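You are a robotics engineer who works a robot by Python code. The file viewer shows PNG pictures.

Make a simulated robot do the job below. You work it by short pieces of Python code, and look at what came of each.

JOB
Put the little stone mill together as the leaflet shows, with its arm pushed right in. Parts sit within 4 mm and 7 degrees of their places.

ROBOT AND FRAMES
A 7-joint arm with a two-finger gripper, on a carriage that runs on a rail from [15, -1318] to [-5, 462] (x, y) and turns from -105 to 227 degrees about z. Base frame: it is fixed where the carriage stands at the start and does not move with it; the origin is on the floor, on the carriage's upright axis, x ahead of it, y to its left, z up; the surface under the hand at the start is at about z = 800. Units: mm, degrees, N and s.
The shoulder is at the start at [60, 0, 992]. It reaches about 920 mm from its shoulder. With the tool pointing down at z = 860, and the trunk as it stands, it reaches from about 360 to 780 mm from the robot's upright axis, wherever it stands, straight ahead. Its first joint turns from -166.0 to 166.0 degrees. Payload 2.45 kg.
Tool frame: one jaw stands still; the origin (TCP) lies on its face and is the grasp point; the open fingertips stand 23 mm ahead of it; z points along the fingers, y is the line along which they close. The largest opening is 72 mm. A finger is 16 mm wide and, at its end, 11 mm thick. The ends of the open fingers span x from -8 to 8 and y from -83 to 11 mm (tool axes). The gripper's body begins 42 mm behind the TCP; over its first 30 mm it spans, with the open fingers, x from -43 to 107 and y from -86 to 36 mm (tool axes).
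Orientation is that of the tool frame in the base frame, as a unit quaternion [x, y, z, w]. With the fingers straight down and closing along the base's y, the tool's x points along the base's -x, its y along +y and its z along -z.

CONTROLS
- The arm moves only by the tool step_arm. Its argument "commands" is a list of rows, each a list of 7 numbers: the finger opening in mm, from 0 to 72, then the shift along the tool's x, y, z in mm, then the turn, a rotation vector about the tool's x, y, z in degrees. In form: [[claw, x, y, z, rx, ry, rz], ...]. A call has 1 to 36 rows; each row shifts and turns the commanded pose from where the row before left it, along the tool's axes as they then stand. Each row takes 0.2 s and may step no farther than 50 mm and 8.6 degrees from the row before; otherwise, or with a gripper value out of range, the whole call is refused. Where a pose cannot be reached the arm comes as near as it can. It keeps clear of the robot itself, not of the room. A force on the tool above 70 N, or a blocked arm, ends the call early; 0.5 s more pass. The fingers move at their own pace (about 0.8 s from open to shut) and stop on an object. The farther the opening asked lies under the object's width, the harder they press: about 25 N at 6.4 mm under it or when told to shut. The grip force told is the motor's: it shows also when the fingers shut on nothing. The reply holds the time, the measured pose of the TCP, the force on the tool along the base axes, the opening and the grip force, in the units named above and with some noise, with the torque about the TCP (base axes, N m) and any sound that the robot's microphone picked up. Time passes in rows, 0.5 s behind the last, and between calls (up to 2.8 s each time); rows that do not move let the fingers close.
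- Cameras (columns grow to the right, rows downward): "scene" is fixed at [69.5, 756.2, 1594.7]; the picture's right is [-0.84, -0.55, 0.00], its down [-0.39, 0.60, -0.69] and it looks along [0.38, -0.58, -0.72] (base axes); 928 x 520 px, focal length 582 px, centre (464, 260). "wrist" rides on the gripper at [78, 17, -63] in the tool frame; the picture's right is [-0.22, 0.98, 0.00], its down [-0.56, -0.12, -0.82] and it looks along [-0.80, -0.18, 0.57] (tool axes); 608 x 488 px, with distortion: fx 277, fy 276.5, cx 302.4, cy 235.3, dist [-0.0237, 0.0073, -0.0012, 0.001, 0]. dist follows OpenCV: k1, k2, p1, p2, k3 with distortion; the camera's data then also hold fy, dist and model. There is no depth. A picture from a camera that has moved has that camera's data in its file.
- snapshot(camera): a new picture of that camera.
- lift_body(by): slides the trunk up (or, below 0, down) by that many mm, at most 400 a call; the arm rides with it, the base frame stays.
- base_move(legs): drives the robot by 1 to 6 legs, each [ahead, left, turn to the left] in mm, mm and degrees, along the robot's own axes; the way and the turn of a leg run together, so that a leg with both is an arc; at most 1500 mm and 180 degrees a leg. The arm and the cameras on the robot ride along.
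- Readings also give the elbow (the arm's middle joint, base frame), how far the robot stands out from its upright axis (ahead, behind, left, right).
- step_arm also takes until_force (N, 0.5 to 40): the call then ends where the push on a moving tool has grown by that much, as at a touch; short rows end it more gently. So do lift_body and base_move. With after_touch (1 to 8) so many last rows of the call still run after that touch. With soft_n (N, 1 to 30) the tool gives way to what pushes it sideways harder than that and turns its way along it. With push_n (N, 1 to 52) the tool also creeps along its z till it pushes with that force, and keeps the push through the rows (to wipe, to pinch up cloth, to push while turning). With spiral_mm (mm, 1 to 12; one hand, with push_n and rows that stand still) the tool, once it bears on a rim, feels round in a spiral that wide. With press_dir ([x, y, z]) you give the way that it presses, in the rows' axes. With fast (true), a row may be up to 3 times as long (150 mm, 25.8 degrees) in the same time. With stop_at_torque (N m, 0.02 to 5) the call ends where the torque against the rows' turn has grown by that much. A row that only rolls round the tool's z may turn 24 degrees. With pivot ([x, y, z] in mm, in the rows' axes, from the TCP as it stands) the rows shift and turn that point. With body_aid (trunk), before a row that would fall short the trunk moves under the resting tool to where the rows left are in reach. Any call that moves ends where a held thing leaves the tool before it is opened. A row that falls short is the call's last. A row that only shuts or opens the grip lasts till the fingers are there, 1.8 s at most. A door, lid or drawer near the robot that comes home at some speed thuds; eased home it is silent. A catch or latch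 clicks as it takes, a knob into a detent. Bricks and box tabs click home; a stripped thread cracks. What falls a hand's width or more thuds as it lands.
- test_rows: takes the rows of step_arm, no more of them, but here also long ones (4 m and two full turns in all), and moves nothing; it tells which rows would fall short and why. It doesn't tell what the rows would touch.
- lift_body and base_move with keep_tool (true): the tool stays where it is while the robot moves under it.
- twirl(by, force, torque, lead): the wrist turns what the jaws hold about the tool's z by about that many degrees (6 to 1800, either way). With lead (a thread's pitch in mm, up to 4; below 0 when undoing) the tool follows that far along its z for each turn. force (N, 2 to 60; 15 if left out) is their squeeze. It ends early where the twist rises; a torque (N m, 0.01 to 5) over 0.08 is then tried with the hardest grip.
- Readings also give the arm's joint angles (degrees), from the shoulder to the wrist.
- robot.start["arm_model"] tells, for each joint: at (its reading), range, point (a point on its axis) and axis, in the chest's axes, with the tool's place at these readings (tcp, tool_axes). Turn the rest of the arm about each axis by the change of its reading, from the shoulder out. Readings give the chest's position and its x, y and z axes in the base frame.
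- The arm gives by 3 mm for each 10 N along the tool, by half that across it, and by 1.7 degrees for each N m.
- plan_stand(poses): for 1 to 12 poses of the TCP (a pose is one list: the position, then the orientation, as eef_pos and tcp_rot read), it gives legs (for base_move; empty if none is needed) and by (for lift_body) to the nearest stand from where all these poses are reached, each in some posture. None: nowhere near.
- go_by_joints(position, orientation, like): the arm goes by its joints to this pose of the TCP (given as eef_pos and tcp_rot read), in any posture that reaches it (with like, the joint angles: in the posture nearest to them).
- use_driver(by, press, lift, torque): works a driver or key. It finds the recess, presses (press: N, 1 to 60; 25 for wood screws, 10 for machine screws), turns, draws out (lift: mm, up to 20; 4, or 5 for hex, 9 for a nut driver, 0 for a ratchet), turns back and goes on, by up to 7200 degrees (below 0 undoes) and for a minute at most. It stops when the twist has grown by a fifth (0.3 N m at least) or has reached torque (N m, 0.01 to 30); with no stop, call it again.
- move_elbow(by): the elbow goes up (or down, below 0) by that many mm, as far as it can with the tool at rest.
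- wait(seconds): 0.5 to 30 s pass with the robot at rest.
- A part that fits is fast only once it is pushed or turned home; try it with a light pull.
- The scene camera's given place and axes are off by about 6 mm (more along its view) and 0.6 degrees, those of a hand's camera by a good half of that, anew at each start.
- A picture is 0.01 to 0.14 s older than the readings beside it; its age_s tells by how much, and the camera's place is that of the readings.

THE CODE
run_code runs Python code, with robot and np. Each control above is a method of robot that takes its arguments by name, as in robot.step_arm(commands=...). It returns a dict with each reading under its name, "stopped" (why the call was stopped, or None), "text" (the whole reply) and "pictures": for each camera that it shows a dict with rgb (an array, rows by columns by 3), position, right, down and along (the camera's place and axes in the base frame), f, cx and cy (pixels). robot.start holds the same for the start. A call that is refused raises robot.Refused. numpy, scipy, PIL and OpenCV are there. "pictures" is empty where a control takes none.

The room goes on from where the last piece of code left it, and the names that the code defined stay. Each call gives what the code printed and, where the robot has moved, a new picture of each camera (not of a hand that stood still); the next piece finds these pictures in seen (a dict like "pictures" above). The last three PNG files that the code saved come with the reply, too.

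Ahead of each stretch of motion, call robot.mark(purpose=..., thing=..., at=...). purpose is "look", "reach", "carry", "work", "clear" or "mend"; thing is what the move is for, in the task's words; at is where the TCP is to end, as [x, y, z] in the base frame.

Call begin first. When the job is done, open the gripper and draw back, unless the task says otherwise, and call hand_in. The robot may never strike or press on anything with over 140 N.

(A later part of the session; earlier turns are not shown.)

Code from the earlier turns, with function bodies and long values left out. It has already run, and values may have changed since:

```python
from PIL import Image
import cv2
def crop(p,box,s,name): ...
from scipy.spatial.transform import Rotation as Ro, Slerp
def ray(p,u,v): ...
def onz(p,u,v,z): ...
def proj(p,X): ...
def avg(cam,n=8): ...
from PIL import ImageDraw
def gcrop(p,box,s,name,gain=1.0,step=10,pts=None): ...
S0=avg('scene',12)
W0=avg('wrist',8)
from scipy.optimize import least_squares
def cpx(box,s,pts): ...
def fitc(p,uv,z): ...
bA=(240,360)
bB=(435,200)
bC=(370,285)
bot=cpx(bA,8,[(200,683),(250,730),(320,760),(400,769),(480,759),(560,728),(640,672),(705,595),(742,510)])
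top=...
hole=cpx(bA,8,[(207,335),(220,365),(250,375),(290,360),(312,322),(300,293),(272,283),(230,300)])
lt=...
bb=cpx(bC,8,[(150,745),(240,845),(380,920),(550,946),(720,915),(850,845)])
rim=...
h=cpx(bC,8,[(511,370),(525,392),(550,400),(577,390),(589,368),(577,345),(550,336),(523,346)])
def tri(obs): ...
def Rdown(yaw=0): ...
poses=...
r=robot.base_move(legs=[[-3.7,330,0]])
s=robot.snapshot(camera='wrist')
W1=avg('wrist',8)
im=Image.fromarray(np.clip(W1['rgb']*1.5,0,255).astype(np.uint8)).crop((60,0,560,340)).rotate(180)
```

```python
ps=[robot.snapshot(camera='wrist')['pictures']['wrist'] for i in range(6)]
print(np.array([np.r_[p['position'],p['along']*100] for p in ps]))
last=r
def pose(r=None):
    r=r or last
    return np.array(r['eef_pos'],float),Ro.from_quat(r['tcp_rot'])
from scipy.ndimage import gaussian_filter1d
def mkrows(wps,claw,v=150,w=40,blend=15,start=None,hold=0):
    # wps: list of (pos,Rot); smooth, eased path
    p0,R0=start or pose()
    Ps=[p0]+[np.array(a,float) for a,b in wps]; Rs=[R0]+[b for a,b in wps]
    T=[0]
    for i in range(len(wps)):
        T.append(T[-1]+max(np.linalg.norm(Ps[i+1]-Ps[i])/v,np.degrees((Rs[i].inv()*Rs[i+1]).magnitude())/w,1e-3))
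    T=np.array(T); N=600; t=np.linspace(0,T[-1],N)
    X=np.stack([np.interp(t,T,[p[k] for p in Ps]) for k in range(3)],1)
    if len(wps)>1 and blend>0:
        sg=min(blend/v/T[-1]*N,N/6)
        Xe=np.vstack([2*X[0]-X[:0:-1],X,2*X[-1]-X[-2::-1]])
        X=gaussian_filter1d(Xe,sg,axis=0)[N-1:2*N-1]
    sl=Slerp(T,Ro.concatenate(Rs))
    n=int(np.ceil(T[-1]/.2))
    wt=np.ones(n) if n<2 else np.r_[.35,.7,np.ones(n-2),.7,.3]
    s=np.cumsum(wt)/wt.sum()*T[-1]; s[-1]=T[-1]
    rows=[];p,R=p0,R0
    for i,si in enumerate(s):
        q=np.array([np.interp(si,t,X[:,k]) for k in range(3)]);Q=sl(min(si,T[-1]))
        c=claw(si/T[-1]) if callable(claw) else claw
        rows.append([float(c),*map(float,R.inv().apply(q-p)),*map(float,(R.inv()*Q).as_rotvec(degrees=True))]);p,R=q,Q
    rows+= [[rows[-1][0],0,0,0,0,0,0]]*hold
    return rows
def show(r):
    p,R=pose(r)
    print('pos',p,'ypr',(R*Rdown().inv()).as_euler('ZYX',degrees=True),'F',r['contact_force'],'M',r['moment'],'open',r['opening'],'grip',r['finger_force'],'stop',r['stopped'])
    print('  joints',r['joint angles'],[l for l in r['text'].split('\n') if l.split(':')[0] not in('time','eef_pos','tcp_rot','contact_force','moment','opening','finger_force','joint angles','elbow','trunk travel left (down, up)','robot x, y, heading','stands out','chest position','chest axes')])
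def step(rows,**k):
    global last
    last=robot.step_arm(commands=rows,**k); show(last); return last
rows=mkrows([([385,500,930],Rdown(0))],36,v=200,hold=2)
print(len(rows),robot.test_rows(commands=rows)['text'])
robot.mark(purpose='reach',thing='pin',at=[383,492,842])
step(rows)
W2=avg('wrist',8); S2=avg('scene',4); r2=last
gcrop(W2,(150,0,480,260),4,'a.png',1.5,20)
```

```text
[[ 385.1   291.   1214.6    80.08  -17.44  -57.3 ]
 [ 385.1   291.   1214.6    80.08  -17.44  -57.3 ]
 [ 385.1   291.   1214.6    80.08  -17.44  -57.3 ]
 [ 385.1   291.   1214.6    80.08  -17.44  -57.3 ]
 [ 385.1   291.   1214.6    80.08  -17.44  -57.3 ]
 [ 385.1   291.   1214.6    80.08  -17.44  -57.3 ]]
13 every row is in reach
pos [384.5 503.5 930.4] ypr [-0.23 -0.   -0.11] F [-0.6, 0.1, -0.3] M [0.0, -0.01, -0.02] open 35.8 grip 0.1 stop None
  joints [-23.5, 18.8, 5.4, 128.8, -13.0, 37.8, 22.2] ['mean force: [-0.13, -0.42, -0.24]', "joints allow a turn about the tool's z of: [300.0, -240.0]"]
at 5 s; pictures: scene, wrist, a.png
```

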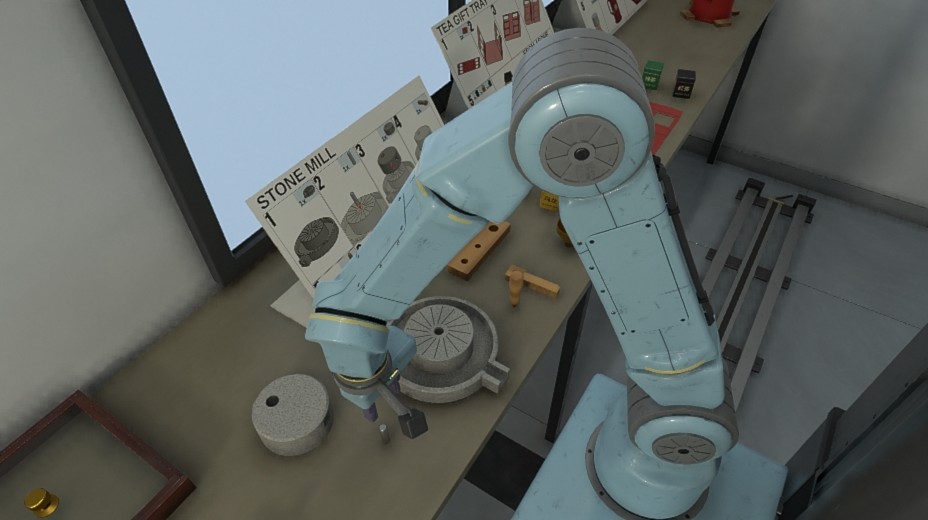

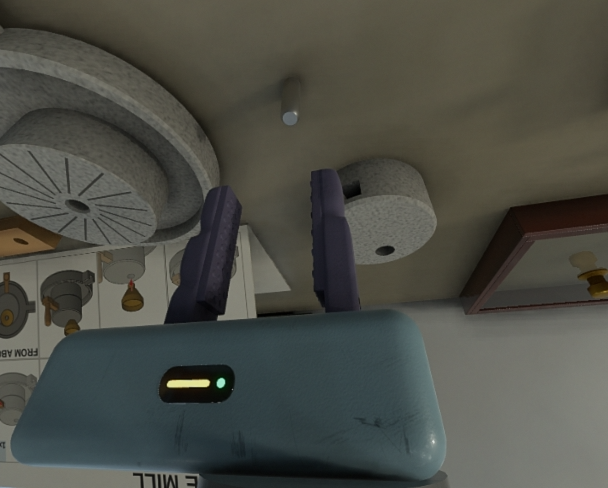

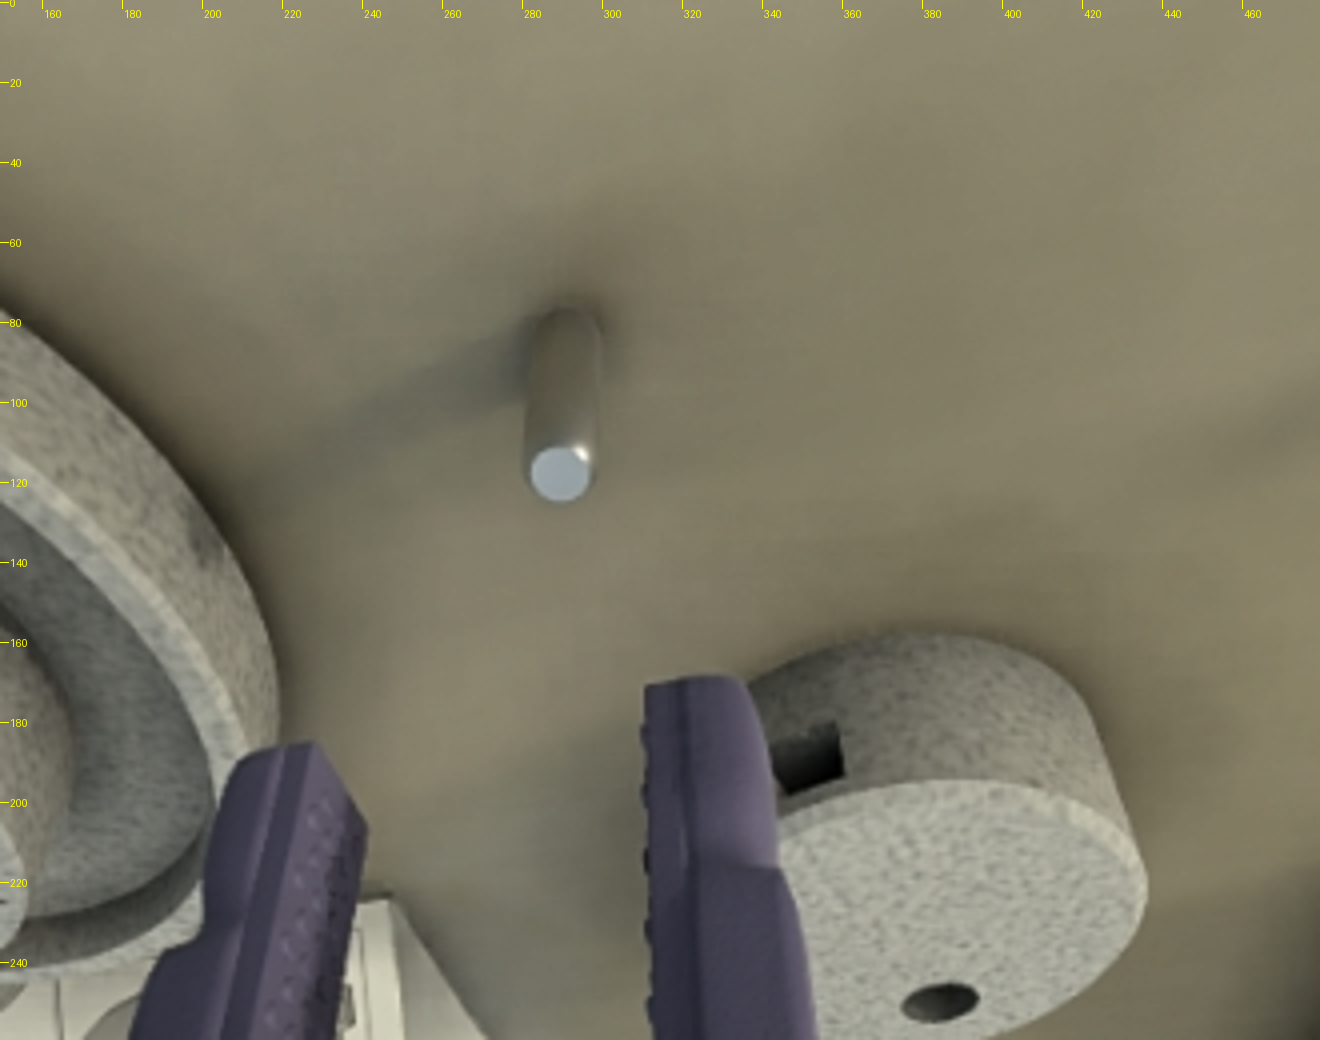

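```python
print(r2['text']); print(W2['position'],W2['right'],W2['down'],W2['along'], r2['pictures']['wrist']['position'],seen['wrist']['position'])
def tile(items,name,half=12,s=12,gain=1.5,cols=5):
    ims=[]
    for it in items:
        p,u,v=it[:3]; u0,v0=int(round(u)),int(round(v))
        box=(u0-half,v0-half,u0+half,v0+half)
        im=Image.fromarray(np.clip(p['rgb']*float(gain),0,255).astype(np.uint8)).crop(box).resize((2*half*s,2*half*s),Image.BICUBIC)
        d=ImageDraw.Draw(im);x,y=(u-box[0]+.5)*s,(v-box[1]+.5)*s
        d.line([x-5,y,x+5,y],fill='red');d.line([x,y-5,x,y+5],fill='red');d.text((2,2),f'{it[3] if len(it)>3 else ""} {u:.1f},{v:.1f}',fill='yellow');ims.append(im)
    w=2*half*s+4;out=Image.new('RGB',(w*cols,w*(-(-len(ims)//cols))))
    for i,im in enumerate(ims): out.paste(im,(w*(i%cols),w*(i//cols)))
    out.save(name)
def blob(p,u,v,rad,dark=True,ch=None):
    u0,v0=int(round(u)),int(round(v));k=6
    a=np.array(Image.fromarray(p['rgb']).crop((u0-rad,v0-rad,u0+rad+1,v0+rad+1))).astype(np.float32)
    g=a.mean(2) if ch is None else a[...,ch]
    g=cv2.resize(g,None,fx=k,fy=k,interpolation=cv2.INTER_CUBIC);c=g.shape[0]//2
    bg=np.median(np.r_[g[0],g[-1],g[:,0],g[:,-1]]);fg=np.median(g[c-k:c+k,c-k:c+k]);th=fg*.35+bg*.65 if dark else (fg+bg)/2
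    m=((g<th) if dark else (g>th)).astype(np.uint8);m=cv2.morphologyEx(m,cv2.MORPH_OPEN,np.ones((9,9),np.uint8))
    n,l=cv2.connectedComponents(m);ys,xs=np.nonzero(l==l[c,c])
    return (xs.mean()+.5)/k-.5+u0-rad,(ys.mean()+.5)/k-.5+v0-rad
V={'S':S0,'W0':W0,'W1':W1,'W2':W2}
obs={}
obs['pin']={'S':blob(S0,382.4,427,7,False,2),'W2':blob(W2,289.5,118,12,False,2)}
obs['bh']={'S':blob(S0,438,330.5,8),'W2':blob(W2,78,207,17)}
obs['fh']={'S':blob(S0,272,400.5,10),'W2':blob(W2,384.5,250,12),'W1':blob(W1,563,22,15)}
obs['r1']={'S':blob(S0,464,260.7,6),'W1':blob(W1,203,35,10),'W2':blob(W2,20,240,10)}
obs['r2']={'S':blob(S0,477.4,245.5,6),'W1':blob(W1,169,45,9)}
obs['r3']={'S':blob(S0,493,228,7),'W1':blob(W1,130,56,13)}
obs['l1']={'S':(352.3,353.8),'W1':(417.7,21)}
obs['l2']={'S':(486,210),'W1':(126.5,94.5),'W0':(343.3,38.7)}
obs['l3']={'S':(419,75),'W0':(375,270.5)}
obs['l4']={'S':(244.7,200.7),'W1':(458.3,263)}
tile([(V[v],*uv,n+v) for n in obs for v,uv in obs[n].items()],'a.png',half=14,s=9,cols=6)
gcrop(W2,(190,160,370,260),8,'b.png',2,10)
gcrop(W0,(125,185,195,235),12,'c.png',2,10)
```

```text
time: 5.3
eef_pos: [384.5, 503.5, 930.4]
tcp_rot: [0.002, 1.0, -0.001, 0.0]
contact_force: [-0.6, 0.1, -0.3]
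mean force: [-0.13, -0.42, -0.24]
moment: [0.0, -0.01, -0.02]
opening: 35.8
finger_force: 0.1
joint angles: [-23.5, 18.8, 5.4, 128.8, -13.0, 37.8, 22.2]
elbow: [208.7, 397.2, 1364.4]
joints allow a turn about the tool's z of: [300.0, -240.0]
trunk travel left (down, up): [-475.0, 115.0]
robot x, y, heading: [-4.3, 326.1, 0.3]
stands out: [450.0, 228.0, 347.0, 1854.0]
chest position: [-3.7, 326.5, 992.4]
chest axes: [[1.0, 0.0056, 0.0], [-0.0056, 1.0, 0.0], [0.0, 0.0, 1.0]]
Traceback (most recent call last):
  File "code7", line 2, in <module>
    print(r2['text']); print(W2['position'],W2['right'],W2['down'],W2['along'], r2['pictures']['wrist']['position'],seen['wrist']['position'])
                                                                                ~~~~~~~~~~~~~~^^^^^^^^^
KeyError: 'wrist'
at 5 s; pictures: none, as the robot has not moved
```

```python
print(W2['position'],W2['right'],W2['down'],W2['along'],seen['wrist']['position'])
def tile(items,name,half=12,s=12,gain=1.5,cols=5):
    ims=[]
    for it in items:
        p,u,v=it[:3]; u0,v0=int(round(u)),int(round(v))
        box=(u0-half,v0-half,u0+half,v0+half)
        im=Image.fromarray(np.clip(p['rgb']*float(gain),0,255).astype(np.uint8)).crop(box).resize((2*half*s,2*half*s),Image.BICUBIC)
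        d=ImageDraw.Draw(im);x,y=(u-box[0]+.5)*s,(v-box[1]+.5)*s
        d.line([x-5,y,x+5,y],fill='red');d.line([x,y-5,x,y+5],fill='red');d.text((2,2),f'{it[3] if len(it)>3 else ""} {u:.1f},{v:.1f}',fill='yellow');ims.append(im)
    w=2*half*s+4;out=Image.new('RGB',(w*cols,w*(-(-len(ims)//cols))))
    for i,im in enumerate(ims): out.paste(im,(w*(i%cols),w*(i//cols)))
    out.save(name)
def blob(p,u,v,rad,dark=True,ch=None):
    u0,v0=int(round(u)),int(round(v));k=6
    a=np.array(Image.fromarray(p['rgb']).crop((u0-rad,v0-rad,u0+rad+1,v0+rad+1))).astype(np.float32)
    g=a.mean(2) if ch is None else a[...,ch]
    g=cv2.resize(g,None,fx=k,fy=k,interpolation=cv2.INTER_CUBIC);c=g.shape[0]//2
    bg=np.median(np.r_[g[0],g[-1],g[:,0],g[:,-1]]);fg=np.median(g[c-k:c+k,c-k:c+k]);th=fg*.35+bg*.65 if dark else (fg+bg)/2
    m=((g<th) if dark else (g>th)).astype(np.uint8);m=cv2.morphologyEx(m,cv2.MORPH_OPEN,np.ones((9,9),np.uint8))
    n,l=cv2.connectedComponents(m);ys,xs=np.nonzero(l==l[c,c])
    return (xs.mean()+.5)/k-.5+u0-rad,(ys.mean()+.5)/k-.5+v0-rad
V={'S':S0,'W0':W0,'W1':W1,'W2':W2}
obs={}
obs['pin']={'S':blob(S0,382.4,427,7,False,2),'W2':blob(W2,289.5,118,12,False,2)}
obs['bh']={'S':blob(S0,438,330.5,8),'W2':blob(W2,78,207,17)}
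obs['fh']={'S':blob(S0,272,400.5,10),'W2':blob(W2,384.5,250,12),'W1':blob(W1,563,22,15)}
obs['r1']={'S':blob(S0,464,260.7,6),'W1':blob(W1,203,35,10),'W2':blob(W2,20,240,10)}
obs['r2']={'S':blob(S0,477.4,245.5,6),'W1':blob(W1,169,45,9)}
obs['r3']={'S':blob(S0,493,228,7),'W1':blob(W1,130,56,13)}
obs['l1']={'S':(352.3,353.8),'W1':(417.7,21)}
obs['l2']={'S':(486,210),'W1':(126.5,94.5),'W0':(343.3,38.7)}
obs['l3']={'S':(419,75),'W0':(375,270.5)}
obs['l4']={'S':(244.7,200.7),'W1':(458.3,263)}
tile([(V[v],*uv,n+v) for n in obs for v,uv in obs[n].items()],'a.png',half=14,s=9,cols=6)
gcrop(W2,(190,160,370,260),8,'b.png',2,10)
gcrop(W0,(125,185,195,235),12,'c.png',2,10)
```

```text
[305.9 520.8 993. ] [ 0.22  0.98 -0.  ] [ 0.56 -0.12  0.82] [ 0.8  -0.18 -0.57] [305.9 520.8 993. ]
at 5 s; pictures: a.png, b.png, c.png
```

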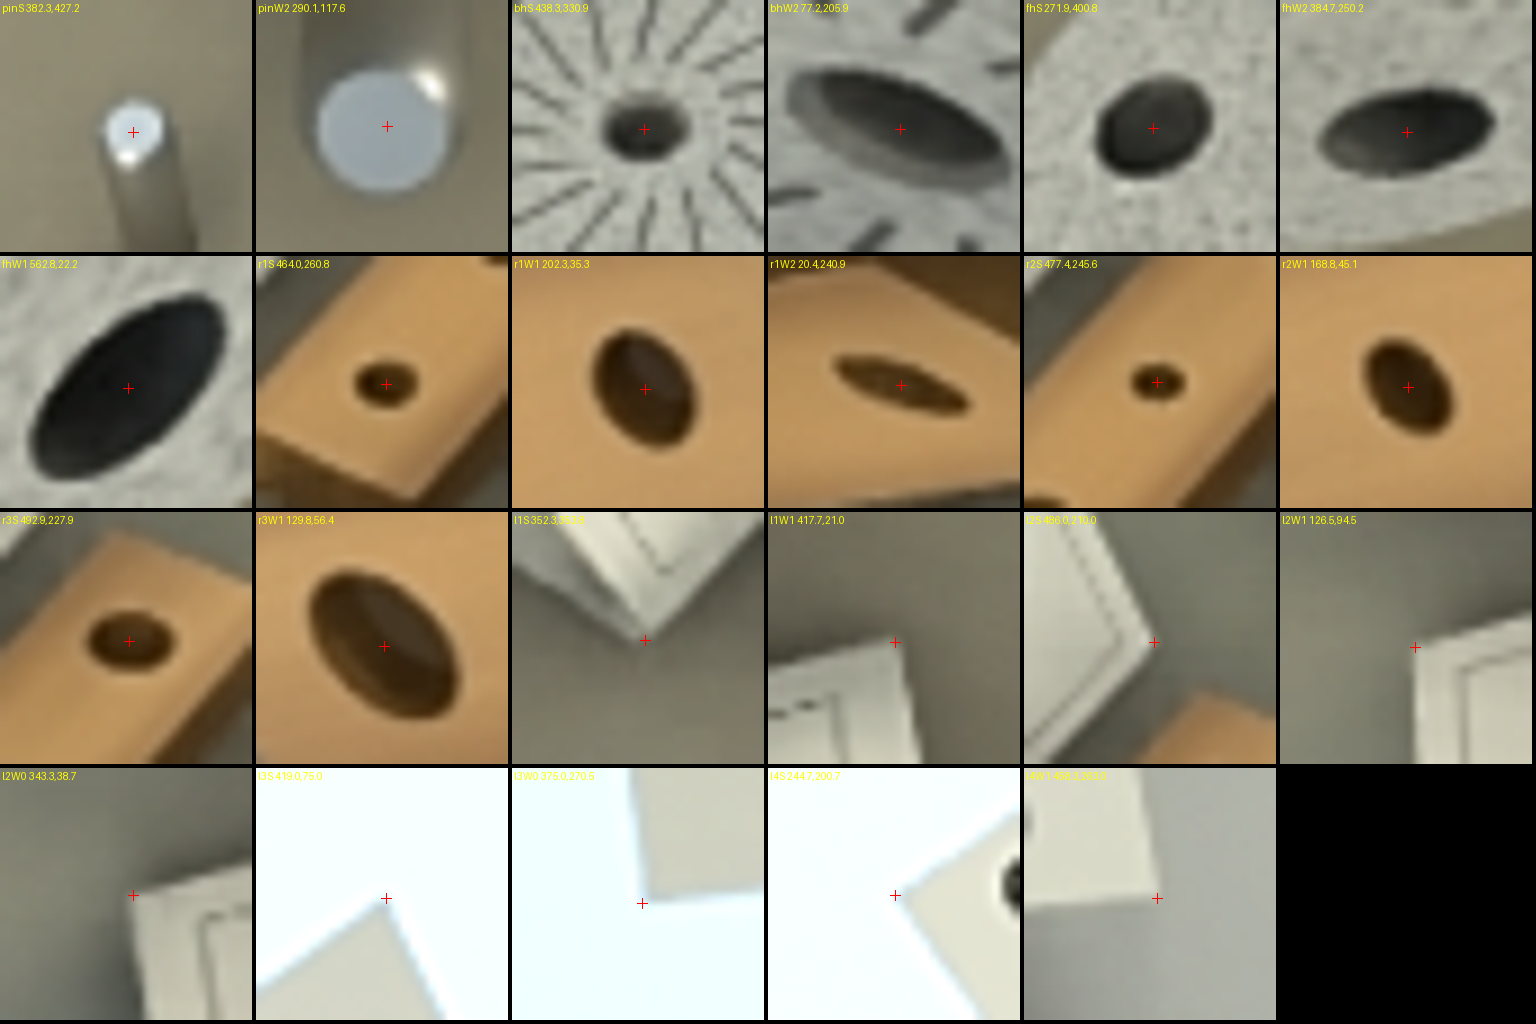

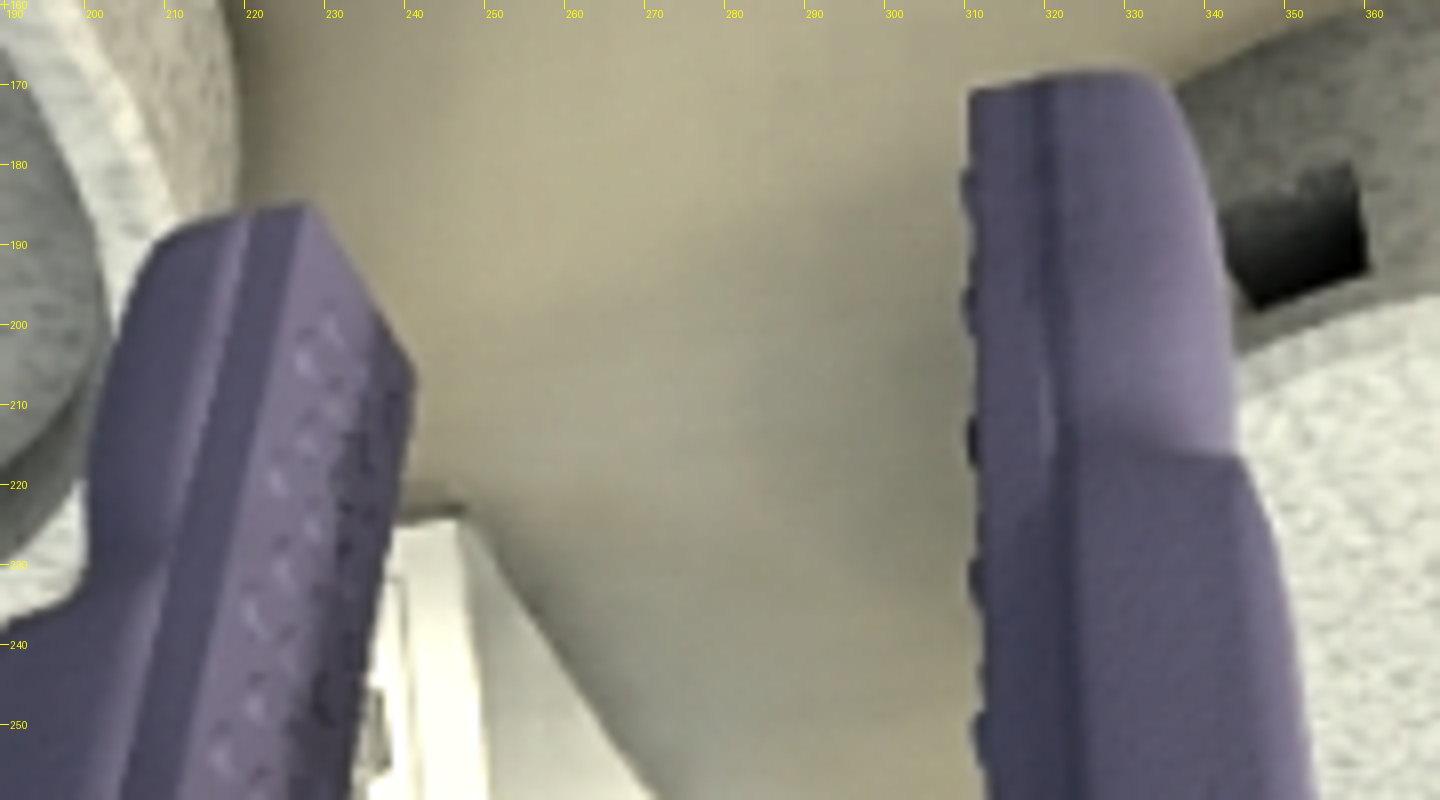

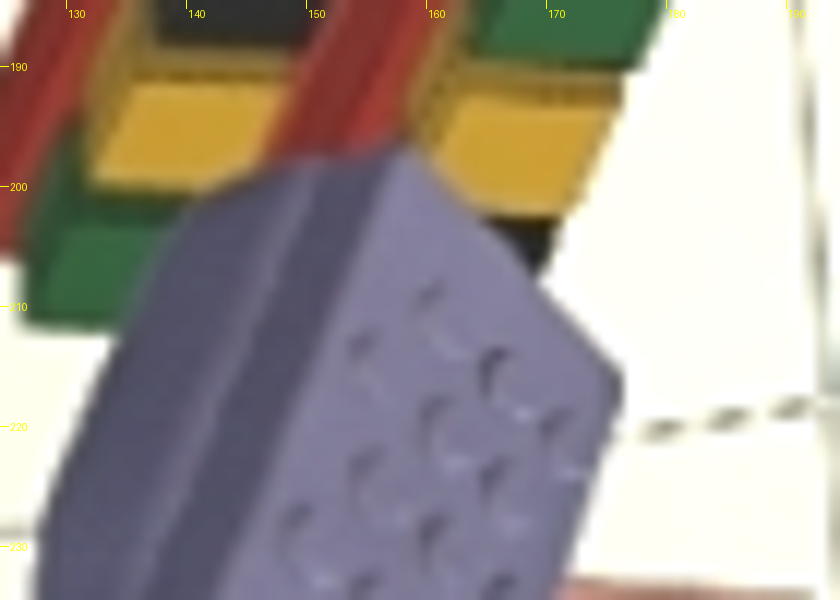

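```python
obs['pin']={'S':(382.4,426.8),'W2':(289.5,118.0)}
obs['bh']={'S':(438.3,330.6),'W2':(77.3,206.1)}
obs['l1']={'S':(352.5,353.2),'W1':(417.9,20.7),'W2':(246.6,224.2)}
obs['l3']['W0']=(375.2,270.7);obs['l4']['S']=(245.2,200.8)
cam_t=np.array([78.2,17.2,-63.0])
a=-np.array([.8001,.1783,-.5728]);a/=np.linalg.norm(a);rt=np.array([a[1],-a[0],0]);rt/=np.linalg.norm(rt);dn=np.cross(a,rt)
Mt=np.stack([rt,dn,a],1);print(Mt.T)
fing=[((8,0,23),(310.6,170.6)),((8,-35.8,23),(228,184.6)),((-8,-35.8,23),(241.6,205.8)),((8,-71.8,23),(158.4,196.2)),((-8,-71.8,23),(176.9,216))]
def M(p): return np.stack([p['right'],p['down'],p['along']],1)
def mod(p,dt,dr,wt=np.zeros(3),wr=np.zeros(3)):
    q=dict(p);m=M(p);q['position']=np.array(p['position'])+m@dt+wt
    m=Ro.from_rotvec(wr,degrees=True).as_matrix()@m@Ro.from_rotvec(dr,degrees=True).as_matrix();q['right'],q['down'],q['along']=m.T;return q
WT=dict(W0);WT['position']=cam_t;WT['right'],WT['down'],WT['along']=Mt.T
print([proj(WT,np.array(X))[0]-uv for X,uv in fing])
extra=[]
def BA(verbose=True):
    global cal,PT,VC,WTc
    names=list(obs);wv=[v for v in V if v!='S']
    def un(x):
        C={'S':mod(V['S'],x[0:3],x[3:6])}
        for i,v in enumerate(wv): C[v]=mod(V[v],x[6:9],x[9:12],x[15+6*i:18+6*i],x[18+6*i:21+6*i])
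        return C,dict(zip(names,x[15+6*len(wv):].reshape(-1,3)))
    def f(x):
        C,Pn=un(x);res=[x[0:3]/[4,4,7],x[3:6]/.5,x[6:9]/[2.2,2.2,3.5],x[9:12]/.3,x[12:15]/[.5,.3,.5]]
        for i in range(len(wv)): res+=[x[15+6*i:18+6*i]/.4,x[18+6*i:21+6*i]/.08]
        wt=mod(WT,x[6:9],x[9:12])
        for X,uv in fing: res.append((proj(wt,np.array(X)+[np.sign(X[0])*x[12],x[13]*(1 if X[1]==0 else -1),x[14]])[0]-uv)/.5)
        for n in names:
            for v,uv in obs[n].items(): res.append((proj(C[v],Pn[n])[0]-uv)/.3)
        res.append([(Pn['r1'][2]-Pn['r3'][2])/.2,(Pn['r1'][2]-Pn['r2'][2])/.2,(Pn['l1'][2]-Pn['l2'][2])/.4,(Pn['l3'][2]-Pn['l4'][2])/.4])
        for e in extra: res.append(np.atleast_1d(e(Pn)))
        return np.concatenate(res)
    x0=np.r_[np.zeros(15+6*len(wv)),np.concatenate([tri([(V[v],*uv) for v,uv in obs[n].items()])[0] for n in names])]
    s=least_squares(f,x0,loss='soft_l1',f_scale=2);cal=s.x[:15];VC,PT=un(s.x);WTc=mod(WT,cal[6:9],cal[9:12])
    sd=np.sqrt(np.diag(np.linalg.inv(s.jac.T@s.jac)))
    print('cost',s.cost,'cal',cal,'sd',sd[:15])
    if verbose:
        for i,v in enumerate(wv):print(v,s.x[15+6*i:21+6*i])
    for n,e in zip(names,sd[15+6*len(wv):].reshape(-1,3)): print(n,PT[n],e,{v:round(float(np.linalg.norm(proj(VC[v],PT[n])[0]-uv)),1) for v,uv in obs[n].items()})
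BA()
def cw(p): return mod(p,cal[6:9],cal[9:12])
def cs(p): return mod(p,cal[0:3],cal[3:6])
def tcp_of(p):
    R=M(p)@Mt.T; return np.array(p['position'])-R@cam_t,Ro.from_matrix(R)
for w in(W0,W1,W2): print(tcp_of(w)[0],(tcp_of(w)[1]*Rdown().inv()).as_euler('ZYX',degrees=True))
```

```text
[[-0.22  0.98  0.  ]
 [-0.56 -0.12 -0.82]
 [-0.8  -0.18  0.57]]
[array([-12.05,  -9.42]), array([-13.18,  -8.46]), array([-10.58,  -4.45]), array([-17.99,  -6.58]), array([-14.22,  -3.76])]
cost 12.508895846278346 cal [ 0.33 -2.96 -5.26 -0.02 -0.52 -0.01 -3.76 -1.86 -7.83 -0.05 -0.11 -0.28
 -0.42  0.67  0.04] sd [2.95 2.78 1.8  0.15 0.18 0.17 0.4  0.58 1.01 0.18 0.16 0.1  0.15 0.23
 0.49]
W0 [-0.18 -0.1  -0.12 -0.04  0.07 -0.  ]
W1 [ 0.15  0.19 -0.    0.04 -0.04  0.04]
W2 [ 0.02 -0.08  0.09 -0.02 -0.03 -0.  ]
pin [390.37 488.89 841.5 ] [2.04 0.83 3.21] {'S': 0.0, 'W2': 0.0}
bh [412.4  319.03 862.16] [1.1  1.3  1.36] {'S': 0.2, 'W2': 0.1}
fh [549.16 547.1  847.14] [1.24 0.87 1.23] {'S': 0.1, 'W2': 0.1, 'W1': 0.1}
r1 [483.69 137.54 822.12] [1.2  0.86 1.4 ] {'S': 0.1, 'W1': 0.1, 'W2': 0.0}
r2 [484.35  90.46 822.12] [1.25 0.92 1.41] {'S': 0.0, 'W1': 0.0}
r3 [484.97  32.46 822.12] [1.31 1.05 1.41] {'S': 0.1, 'W1': 0.0}
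l1 [529.97 400.09 805.13] [1.15 0.77 1.17] {'S': 0.2, 'W1': 0.0, 'W2': 0.2}
l2 [534.4  -20.89 805.28] [1.35 1.16 1.19] {'S': 0.3, 'W1': 0.1, 'W0': 0.2}
l3 [ 684.19  -18.66 1065.36] [1.66 1.02 1.23] {'S': 0.1, 'W0': 0.1}
l4 [ 679.24  402.39 1065.41] [1.34 0.9  1.22] {'S': 0.1, 'W1': 0.1}
[ 468.    -53.68 1152.49] [-0.01 -0.    0.04]
[ 463.37  274.18 1151.58] [ 0.31  0.02 -0.05]
[384.01 503.37 929.95] [-0.12  0.05 -0.07]
at 5 s; pictures: none, as the robot has not moved
```

```python
Sc,W1c,W2c=VC['S'],VC['W1'],VC['W2']
bW=(150,0)
botw=cpx(bW,4,[(760,672),(820,648),(880,635),(940,633),(1000,643),(1050,668),(1085,705)])
topw=cpx(bW,4,[(800,812),(870,790),(950,779),(1030,786),(1100,815),(1140,860)])
bbw=cpx(bW,4,[(0,308),(100,400),(170,480),(235,575),(268,660)])
for z in(800,802,804,806):
    print(z,'stone',fitc(Sc,bot,z)[0],fitc(W2c,botw,z)[0],'base',fitc(Sc,bb,z)[0],[round(np.linalg.norm(onz(W2c,u,v,z)[:2]-fitc(Sc,bb,z)[0][:2]),1) for u,v in bbw])
print('top',fitc(Sc,top,845.5),fitc(W2c,topw,845))
print('lower',fitc(Sc,lt,862))
def tpx(c,pts,half=14,s=9): return [(x/s-.5+round(c[0])-half,y/s-.5+round(c[1])-half) for x,y in pts]
print('fh',fitc(Sc,hole,847.1),fitc(W1c,tpx((562.8,22.2),[(27,190),(65,226),(150,193),(227,75),(190,37),(110,66),(55,123),(200,142)]),847.1),
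 fitc(W2c,tpx((384.7,250.2),[(36,142),(110,179),(180,161),(215,122),(145,88),(75,104)]),847.1))
for z in(836,838,840,842): print('pin top',onz(W2c,289.5,118,z),onz(Sc,382.4,426.8,z))
def circ(c,r,z,n=40): t=np.linspace(0,2*np.pi,n,endpoint=False); return np.stack([c[0]+r*np.cos(t),c[1]+r*np.sin(t),np.full(n,z)],1)
c=onz(W2c,289.5,118,840)
gcrop(W2,(260,65,320,135),12,'a.png',1.8,10,proj(W2c,np.vstack([circ(c,4.8,840),circ(c,6,838.5),circ(c,6,804)])))
gcrop(S0,(365,415,400,455),20,'b.png',1.8,10,proj(Sc,np.vstack([circ(c,4.8,840),circ(c,6,838.5),circ(c,6,804)])))
def oncyl(p,u,v,c,r):
    o,d=ray(p,u,v);e=o[:2]-c[:2];A=d[:2]@d[:2];B=e@d[:2];t=(-B-np.sqrt(B*B-A*(e@e-r*r)))/A;X=o+t*d
    return X,np.degrees(np.arctan2(X[1]-c[1],X[0]-c[0]))%360
sc=fitc(Sc,top,845.5)[0]
for uv in[(346.5,198.4),(361,193.2),(358.4,179.3)]: print(oncyl(W2c,*uv,sc,sc[2]))
print(PT['fh'][:2]-sc[:2])
# finger profile
def onplane(p,u,v,n,d0):
    o,d=ray(p,u,v);n=np.array(n,float);return o+d*(d0-o@n)/(d@n)
for uv in[(310.6,170.6),(320,169),(329,168),(336,172),(341,186),(344,205),(344.5,216.5),(350,231),(354,258),(312.5,258),(323,216)]: print(uv,onplane(WTc,*uv,[1,0,0],7.6),onplane(WTc,*uv,[1,0,0],0))
```

```text
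800 stone [522.48 538.09  54.74] [523.4  536.79  55.67] base [413.75 318.51  92.83] [np.float64(91.3), np.float64(89.5), np.float64(89.0), np.float64(90.0), np.float64(91.4)]
802 stone [521.35 538.64  54.6 ] [521.1  536.61  55.1 ] base [412.89 319.61  92.6 ] [np.float64(91.3), np.float64(89.6), np.float64(89.0), np.float64(90.0), np.float64(91.2)]
804 stone [520.22 539.19  54.46] [518.8  536.42  54.54] base [412.03 320.7   92.37] [np.float64(91.3), np.float64(89.7), np.float64(89.1), np.float64(90.0), np.float64(91.1)]
806 stone [519.08 539.73  54.32] [516.49 536.24  53.97] base [411.17 321.8   92.14] [np.float64(91.4), np.float64(89.8), np.float64(89.2), np.float64(90.0), np.float64(90.9)]
top (array([521.73, 537.98,  55.3 ]), np.float64(0.20244321313454697)) (array([519.67, 538.65,  52.49]), np.float64(0.1340746174696054))
lower (array([412.22, 319.59,  54.78]), np.float64(0.3971829993701725))
fh (array([549.27, 546.84,   9.35]), np.float64(0.11787099932054926)) (array([549.17, 546.78,   9.78]), np.float64(0.11816662717065604)) (array([549.91, 546.82,   9.75]), np.float64(0.11227861606946024))
pin top [393.64 487.83 836.  ] [392.67 486.89 836.  ]
pin top [392.45 488.22 838.  ] [391.83 487.6  838.  ]
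pin top [391.25 488.6  840.  ] [390.98 488.31 840.  ]
pin top [390.05 488.99 842.  ] [390.13 489.02 842.  ]
(array([470.94, 516.11, 840.48]), np.float64(203.29764562601227))
(array([467.32, 528.07, 840.39]), np.float64(190.32119620909086))
(array([467.38, 527.74, 824.32]), np.float64(190.6706079697595))
[27.43  9.12]
(310.6, 170.6) [ 7.6   0.79 23.07] [ 0.   -0.59 31.67]
(320, 169) [ 7.6  4.8 23.1] [ 0.   3.8 31.7]
(329, 168) [ 7.6   8.57 22.82] [ 0.    7.94 31.39]
(336, 172) [ 7.6  11.29 19.76] [ 0.   10.92 28.04]
(341, 186) [ 7.6  12.7  11.51] [ 0.   12.47 18.99]
(344, 205) [ 7.6  13.07  1.66] [-0.   12.87  8.19]
(344.5, 216.5) [ 7.6  12.81 -3.73] [ 0.   12.59  2.28]
(350, 231) [  7.6   14.16 -10.33] [ 0.   14.06 -4.96]
(354, 258) [  7.6   14.44 -21.07] [  0.    14.37 -16.74]
(312.5, 258) [  7.6    0.92 -19.43] [  0.    -0.45 -14.94]
(323, 216) [ 7.6   5.11 -2.19] [0.   4.14 3.96]
at 5 s; pictures: a.png, b.png
```

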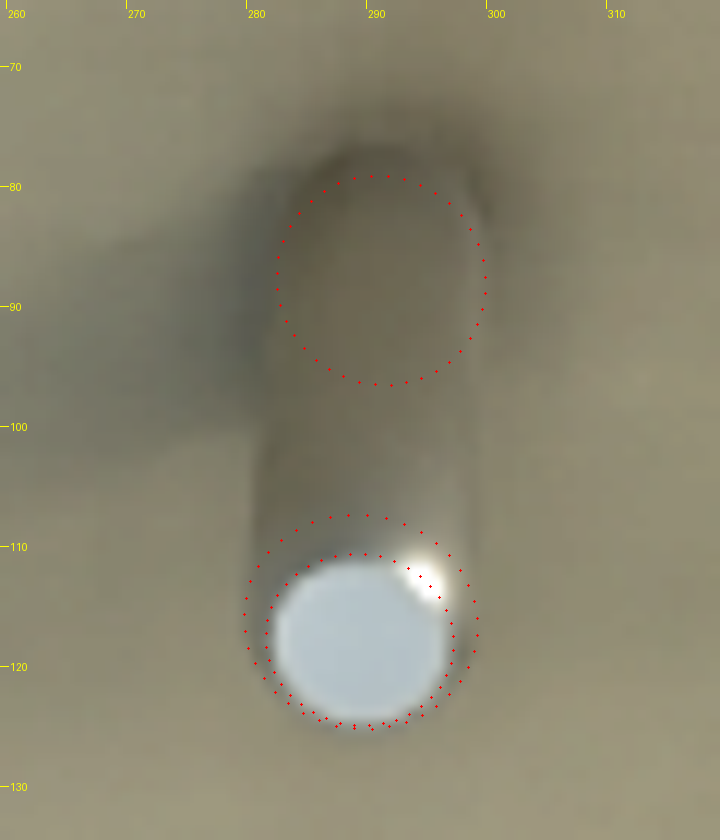

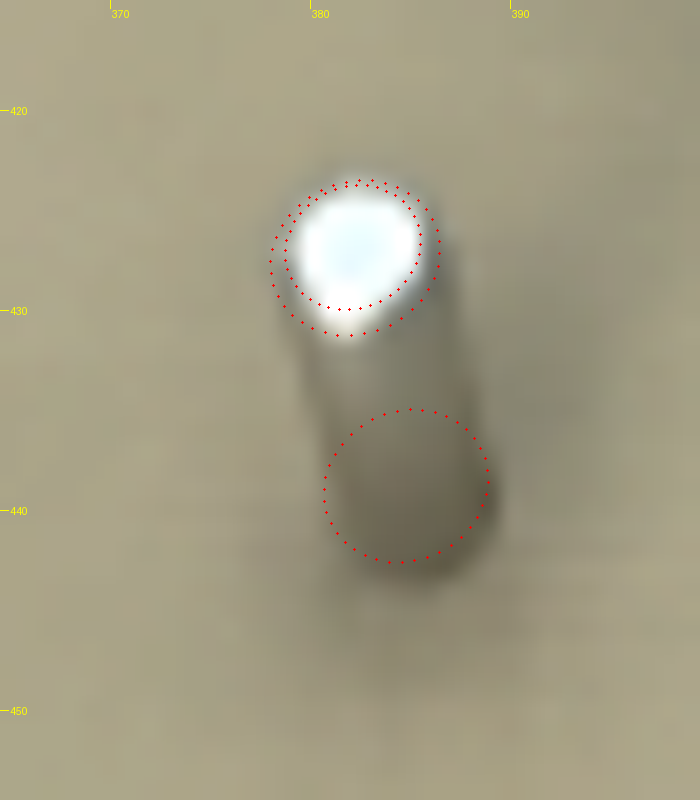

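```python
def now():
    w=robot.snapshot(camera='wrist')['pictures']['wrist'];p,R=tcp_of(w);p2,R2=pose()
    return (p+p2)/2,Ro.concatenate([R,R2]).mean()
step(mkrows([([390,496.5,874],Rdown(0))],30,v=120,start=now(),hold=1))
W3=avg('wrist',8);S3=avg('scene',4);print(tcp_of(W3)[0])
c=np.array([390,489])
gcrop(W3,(220,120,460,330),5,'a.png',1.8,10,proj(cw(W3),np.vstack([circ(c,4.4,842),circ(c,5.85,803.5),PT['fh']])))
print(proj(cw(W3),np.array([PT['pin'],PT['fh'],PT['bh'],PT['l1']])))
```

```text
pos [391.2 494.9 874.3] ypr [0.23 0.11 0.  ] F [0.3, -0.9, -0.7] M [-0.01, 0.04, 0.01] open 29.9 grip 0.1 stop None
  joints [-22.9, 26.3, 4.3, 130.9, -11.6, 26.6, 24.5] ["joints allow a turn about the tool's z of: [300.0, -240.0]"]
[390.2  494.26 875.01]
[[300.69 169.82]
 [404.   298.83]
 [ 36.13 264.93]
 [244.84 263.15]]
at 7 s; pictures: scene, wrist, a.png
```

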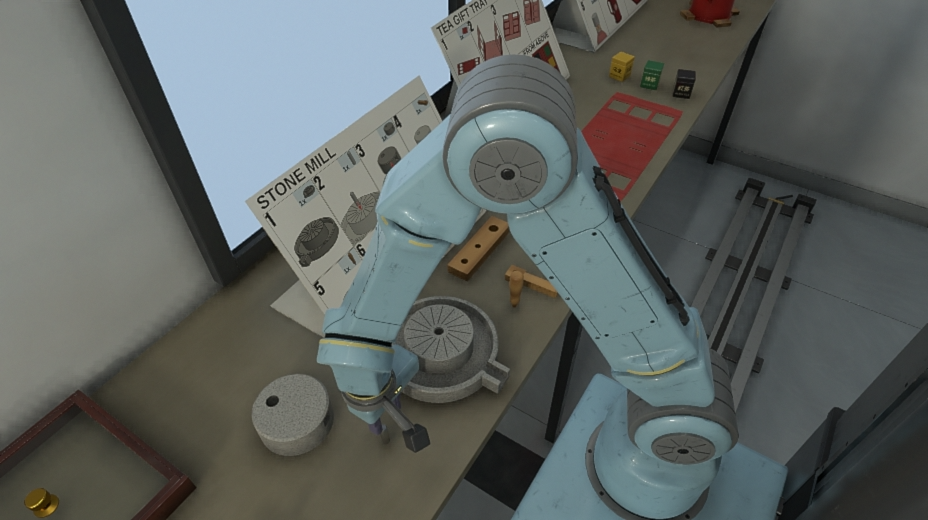

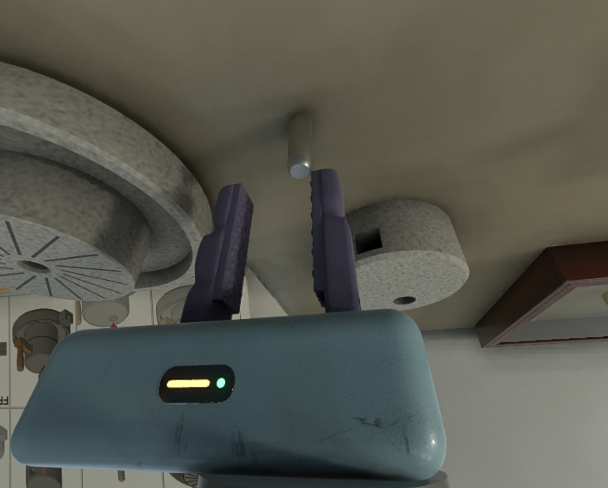

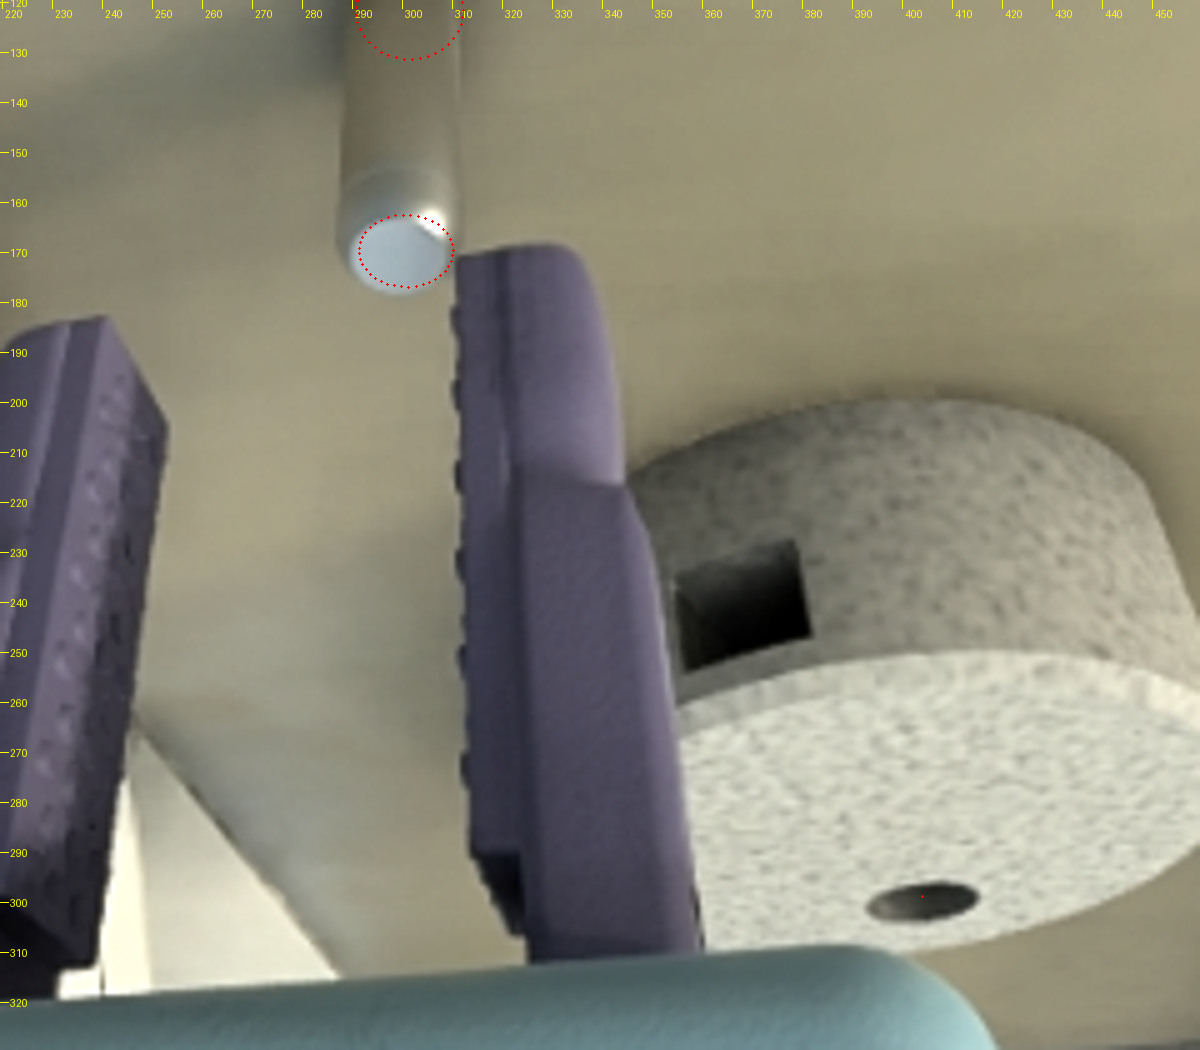

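```python
cmd=(np.array([390.4,495.1,874.2]),Rdown(0.1))
def atpose(w,p,R):
    q=dict(w);q['position']=np.array(p)+R.apply(cam_t);q['right'],q['down'],q['along']=(R.as_matrix()@Mt).T;return q
V['W3']=atpose(W3,*cmd);V['W2']=atpose(W2,cmd[0]-[5.75,-6.93,-56.17],Rdown(-.05));V['W1']=atpose(W1,cmd[0]-[5.75,-6.93,-56.17]-[-78.9,227.9,-221.3],Rdown(.3));V['W0']=atpose(W0,[467.3,-54.3,1151.3],Rdown(0))
obs['pin']['W3']=(299.5,170.7);obs['fh']['W3']=(404.1,299.9);obs['bh']['W3']=(35,267)
fing+=[((8,-29.9,23),(241.2,182.5)),((-8,-29.9,23),(253.6,204.2))]
extra=[lambda P:(P['pin'][2]-P['l1'][2]-37)/1.5]
gcrop(W3,(10,250,70,285),14,'a.png',1.8,5,[obs['bh']['W3']])
BA()
W3c=VC['W3'];b3=(220,120)
bot3=cpx(b3,5,[(640,466),(720,433),(820,408),(920,399),(1020,408),(1100,440),(1145,480)])
for z in(801,802,803,804):print(z,fitc(W3c,bot3,z),fitc(VC['S'],bot,z)[0])
sc=fitc(VC['S'],bot,802.5)[0]
for uv in cpx(b3,5,[(683,673),(813,636),(795,538),(672,572)]): print(oncyl(W3c,*uv,sc,sc[2]))
print('pin in tool',cmd[1].inv().apply(PT['pin']-cmd[0]),onplane(WTc,299.5,170.7,[0,0,1],cmd[0][2]-PT['pin'][2]))
```

```text
cost 14.967437325339144 cal [-0.38 -2.11 -3.93  0.02 -0.45  0.18 -3.62 -1.69 -7.31  0.03 -0.22 -0.21
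 -0.5   0.58  0.03] sd [2.88 2.62 1.6  0.14 0.18 0.15 0.36 0.53 0.84 0.15 0.15 0.09 0.13 0.17
 0.49]
W0 [-0.11 -0.    0.07 -0.02  0.02  0.01]
W1 [ 0.17  0.02 -0.14 -0.01 -0.03  0.02]
W2 [-0.3   0.56  0.04  0.04  0.01 -0.02]
W3 [ 0.23 -0.59  0.   -0.02  0.    0.  ]
pin [391.34 488.27 840.72] [0.98 0.53 1.29] {'S': 0.0, 'W2': 0.3, 'W3': 0.2}
bh [412.15 319.28 862.48] [0.83 0.99 1.  ] {'S': 0.2, 'W2': 0.1, 'W3': 0.1}
fh [549.92 546.15 847.1 ] [1.02 0.72 1.06] {'S': 0.1, 'W2': 0.1, 'W1': 0.2, 'W3': 0.1}
r1 [483.66 136.82 821.2 ] [0.98 0.8  1.22] {'S': 0.1, 'W1': 0.0, 'W2': 0.1}
r2 [484.14  89.67 821.2 ] [1.05 0.85 1.24] {'S': 0.0, 'W1': 0.0}
r3 [484.59  31.62 821.2 ] [1.12 0.97 1.24] {'S': 0.1, 'W1': 0.0}
l1 [530.45 399.34 804.65] [0.92 0.68 1.01] {'S': 0.2, 'W1': 0.1, 'W2': 0.2}
l2 [533.78 -21.69 804.74] [1.15 1.08 1.05] {'S': 0.2, 'W1': 0.1, 'W0': 0.1}
l3 [ 682.7   -19.8  1064.81] [1.53 0.98 1.11] {'S': 0.1, 'W0': 0.1}
l4 [ 679.4   401.05 1065.01] [1.2  0.84 1.1 ] {'S': 0.2, 'W1': 0.2}
801 (array([523.51, 536.49,  55.86]), np.float64(0.19508369625566724)) [522.65 537.57  54.6 ]
802 (array([521.93, 536.3 ,  55.45]), np.float64(0.1936802172050142)) [522.08 537.85  54.53]
803 (array([520.36, 536.11,  55.05]), np.float64(0.19227673815435672)) [521.51 538.12  54.46]
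804 (array([518.79, 535.91,  54.65]), np.float64(0.19087325910370145)) [520.95 538.4   54.39]
(array([475.26, 509.63, 839.52]), np.float64(211.35943373656045))
(array([468.38, 527.19, 840.03]), np.float64(191.42466066009246))
(array([468.37, 527.25, 823.7 ]), np.float64(191.36105848224494))
(array([475.14, 509.82, 822.28]), np.float64(211.11897102001652))
pin in tool [-0.92 -6.83 33.48] [-0.65 -6.1  33.48]
at 7 s; pictures: a.png
```

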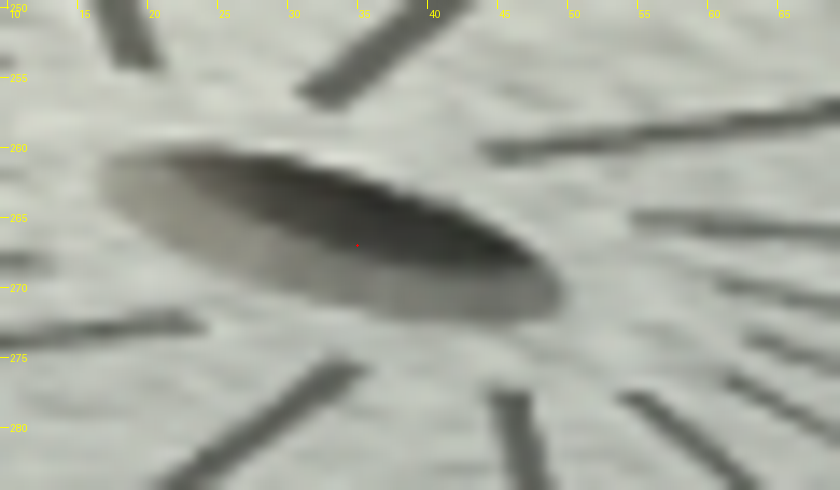

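```python
obs['bh']['W3']=(33.5,266.3);BA(False)
log=[]
def go(wps,claw,v=150,w=40,blend=15,hold=0,more=[],**k):
    global cmd
    rows=mkrows(wps,claw,v,w,blend,start=cmd,hold=hold)+list(more)
    r=step(rows,**k)
    if r['stopped'] is None:
        cmd=(np.array(wps[-1][0],float),wps[-1][1]);print('  meas-cmd',pose()[0]-cmd[0],(pose()[1]*cmd[1].inv()).as_rotvec(degrees=True))
    else: cmd=now()
    return r
def still(c,n=1): return [[float(c),0,0,0,0,0,0]]*n
go([([391,496.2,866],Rdown(0.1)),([391,496.0,849],Rdown(0.1))],20,v=50,blend=4,more=still(15)+still(12)+still(0,2))
W4=avg('wrist',8)
gcrop(W4,(240,120,360,240),8,'a.png',1.8,10,proj(WTc,np.vstack([circ([0,-5.85],4.4,8),circ([0,-5.85],5.85,45.5)])))
```

```text
cost 16.900391124659286 cal [-0.36 -2.44 -3.85 -0.01 -0.43  0.14 -3.62 -1.57 -7.3   0.09 -0.22 -0.23
 -0.51  0.58  0.04] sd [2.89 2.63 1.62 0.14 0.18 0.15 0.36 0.54 0.84 0.15 0.15 0.09 0.13 0.17
 0.49]
pin [390.48 488.48 841.8 ] [0.98 0.55 1.27] {'S': 0.1, 'W2': 0.3, 'W3': 0.2}
bh [411.83 319.03 862.34] [0.85 1.   1.01] {'S': 0.1, 'W2': 0.3, 'W3': 0.2}
fh [549.35 546.1  847.12] [1.04 0.73 1.06] {'S': 0.1, 'W2': 0.0, 'W1': 0.2, 'W3': 0.1}
r1 [483.22 136.79 821.17] [0.99 0.8  1.23] {'S': 0.1, 'W1': 0.0, 'W2': 0.0}
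r2 [483.73  89.65 821.17] [1.06 0.85 1.24] {'S': 0.0, 'W1': 0.0}
r3 [484.2   31.6  821.17] [1.13 0.97 1.24] {'S': 0.1, 'W1': 0.0}
l1 [529.87 399.35 804.76] [0.94 0.69 1.02] {'S': 0.2, 'W1': 0.0, 'W2': 0.2}
l2 [533.32 -21.59 804.83] [1.16 1.08 1.05] {'S': 0.2, 'W1': 0.1, 'W0': 0.1}
l3 [ 682.42  -19.69 1064.65] [1.54 0.98 1.11] {'S': 0.1, 'W0': 0.1}
l4 [ 679.01  401.04 1064.85] [1.21 0.84 1.11] {'S': 0.2, 'W1': 0.2}
pos [391.5 494.  846.8] ypr [0.34 0.11 0.  ] F [0.3, -0.8, -0.3] M [-0.03, 0.0, -0.01] open 10.3 grip 24.4 stop None
  joints [-23.6, 30.1, 3.5, 131.4, -10.9, 21.7, 26.2] ['mean force: [-0.43, 0.08, 0.09]', "joints allow a turn about the tool's z of: [290.0, -250.0]"]
  meas-cmd [ 0.5 -2.  -2.2] [-0.    0.11  0.24]
at 9 s; pictures: scene, wrist, a.png
```

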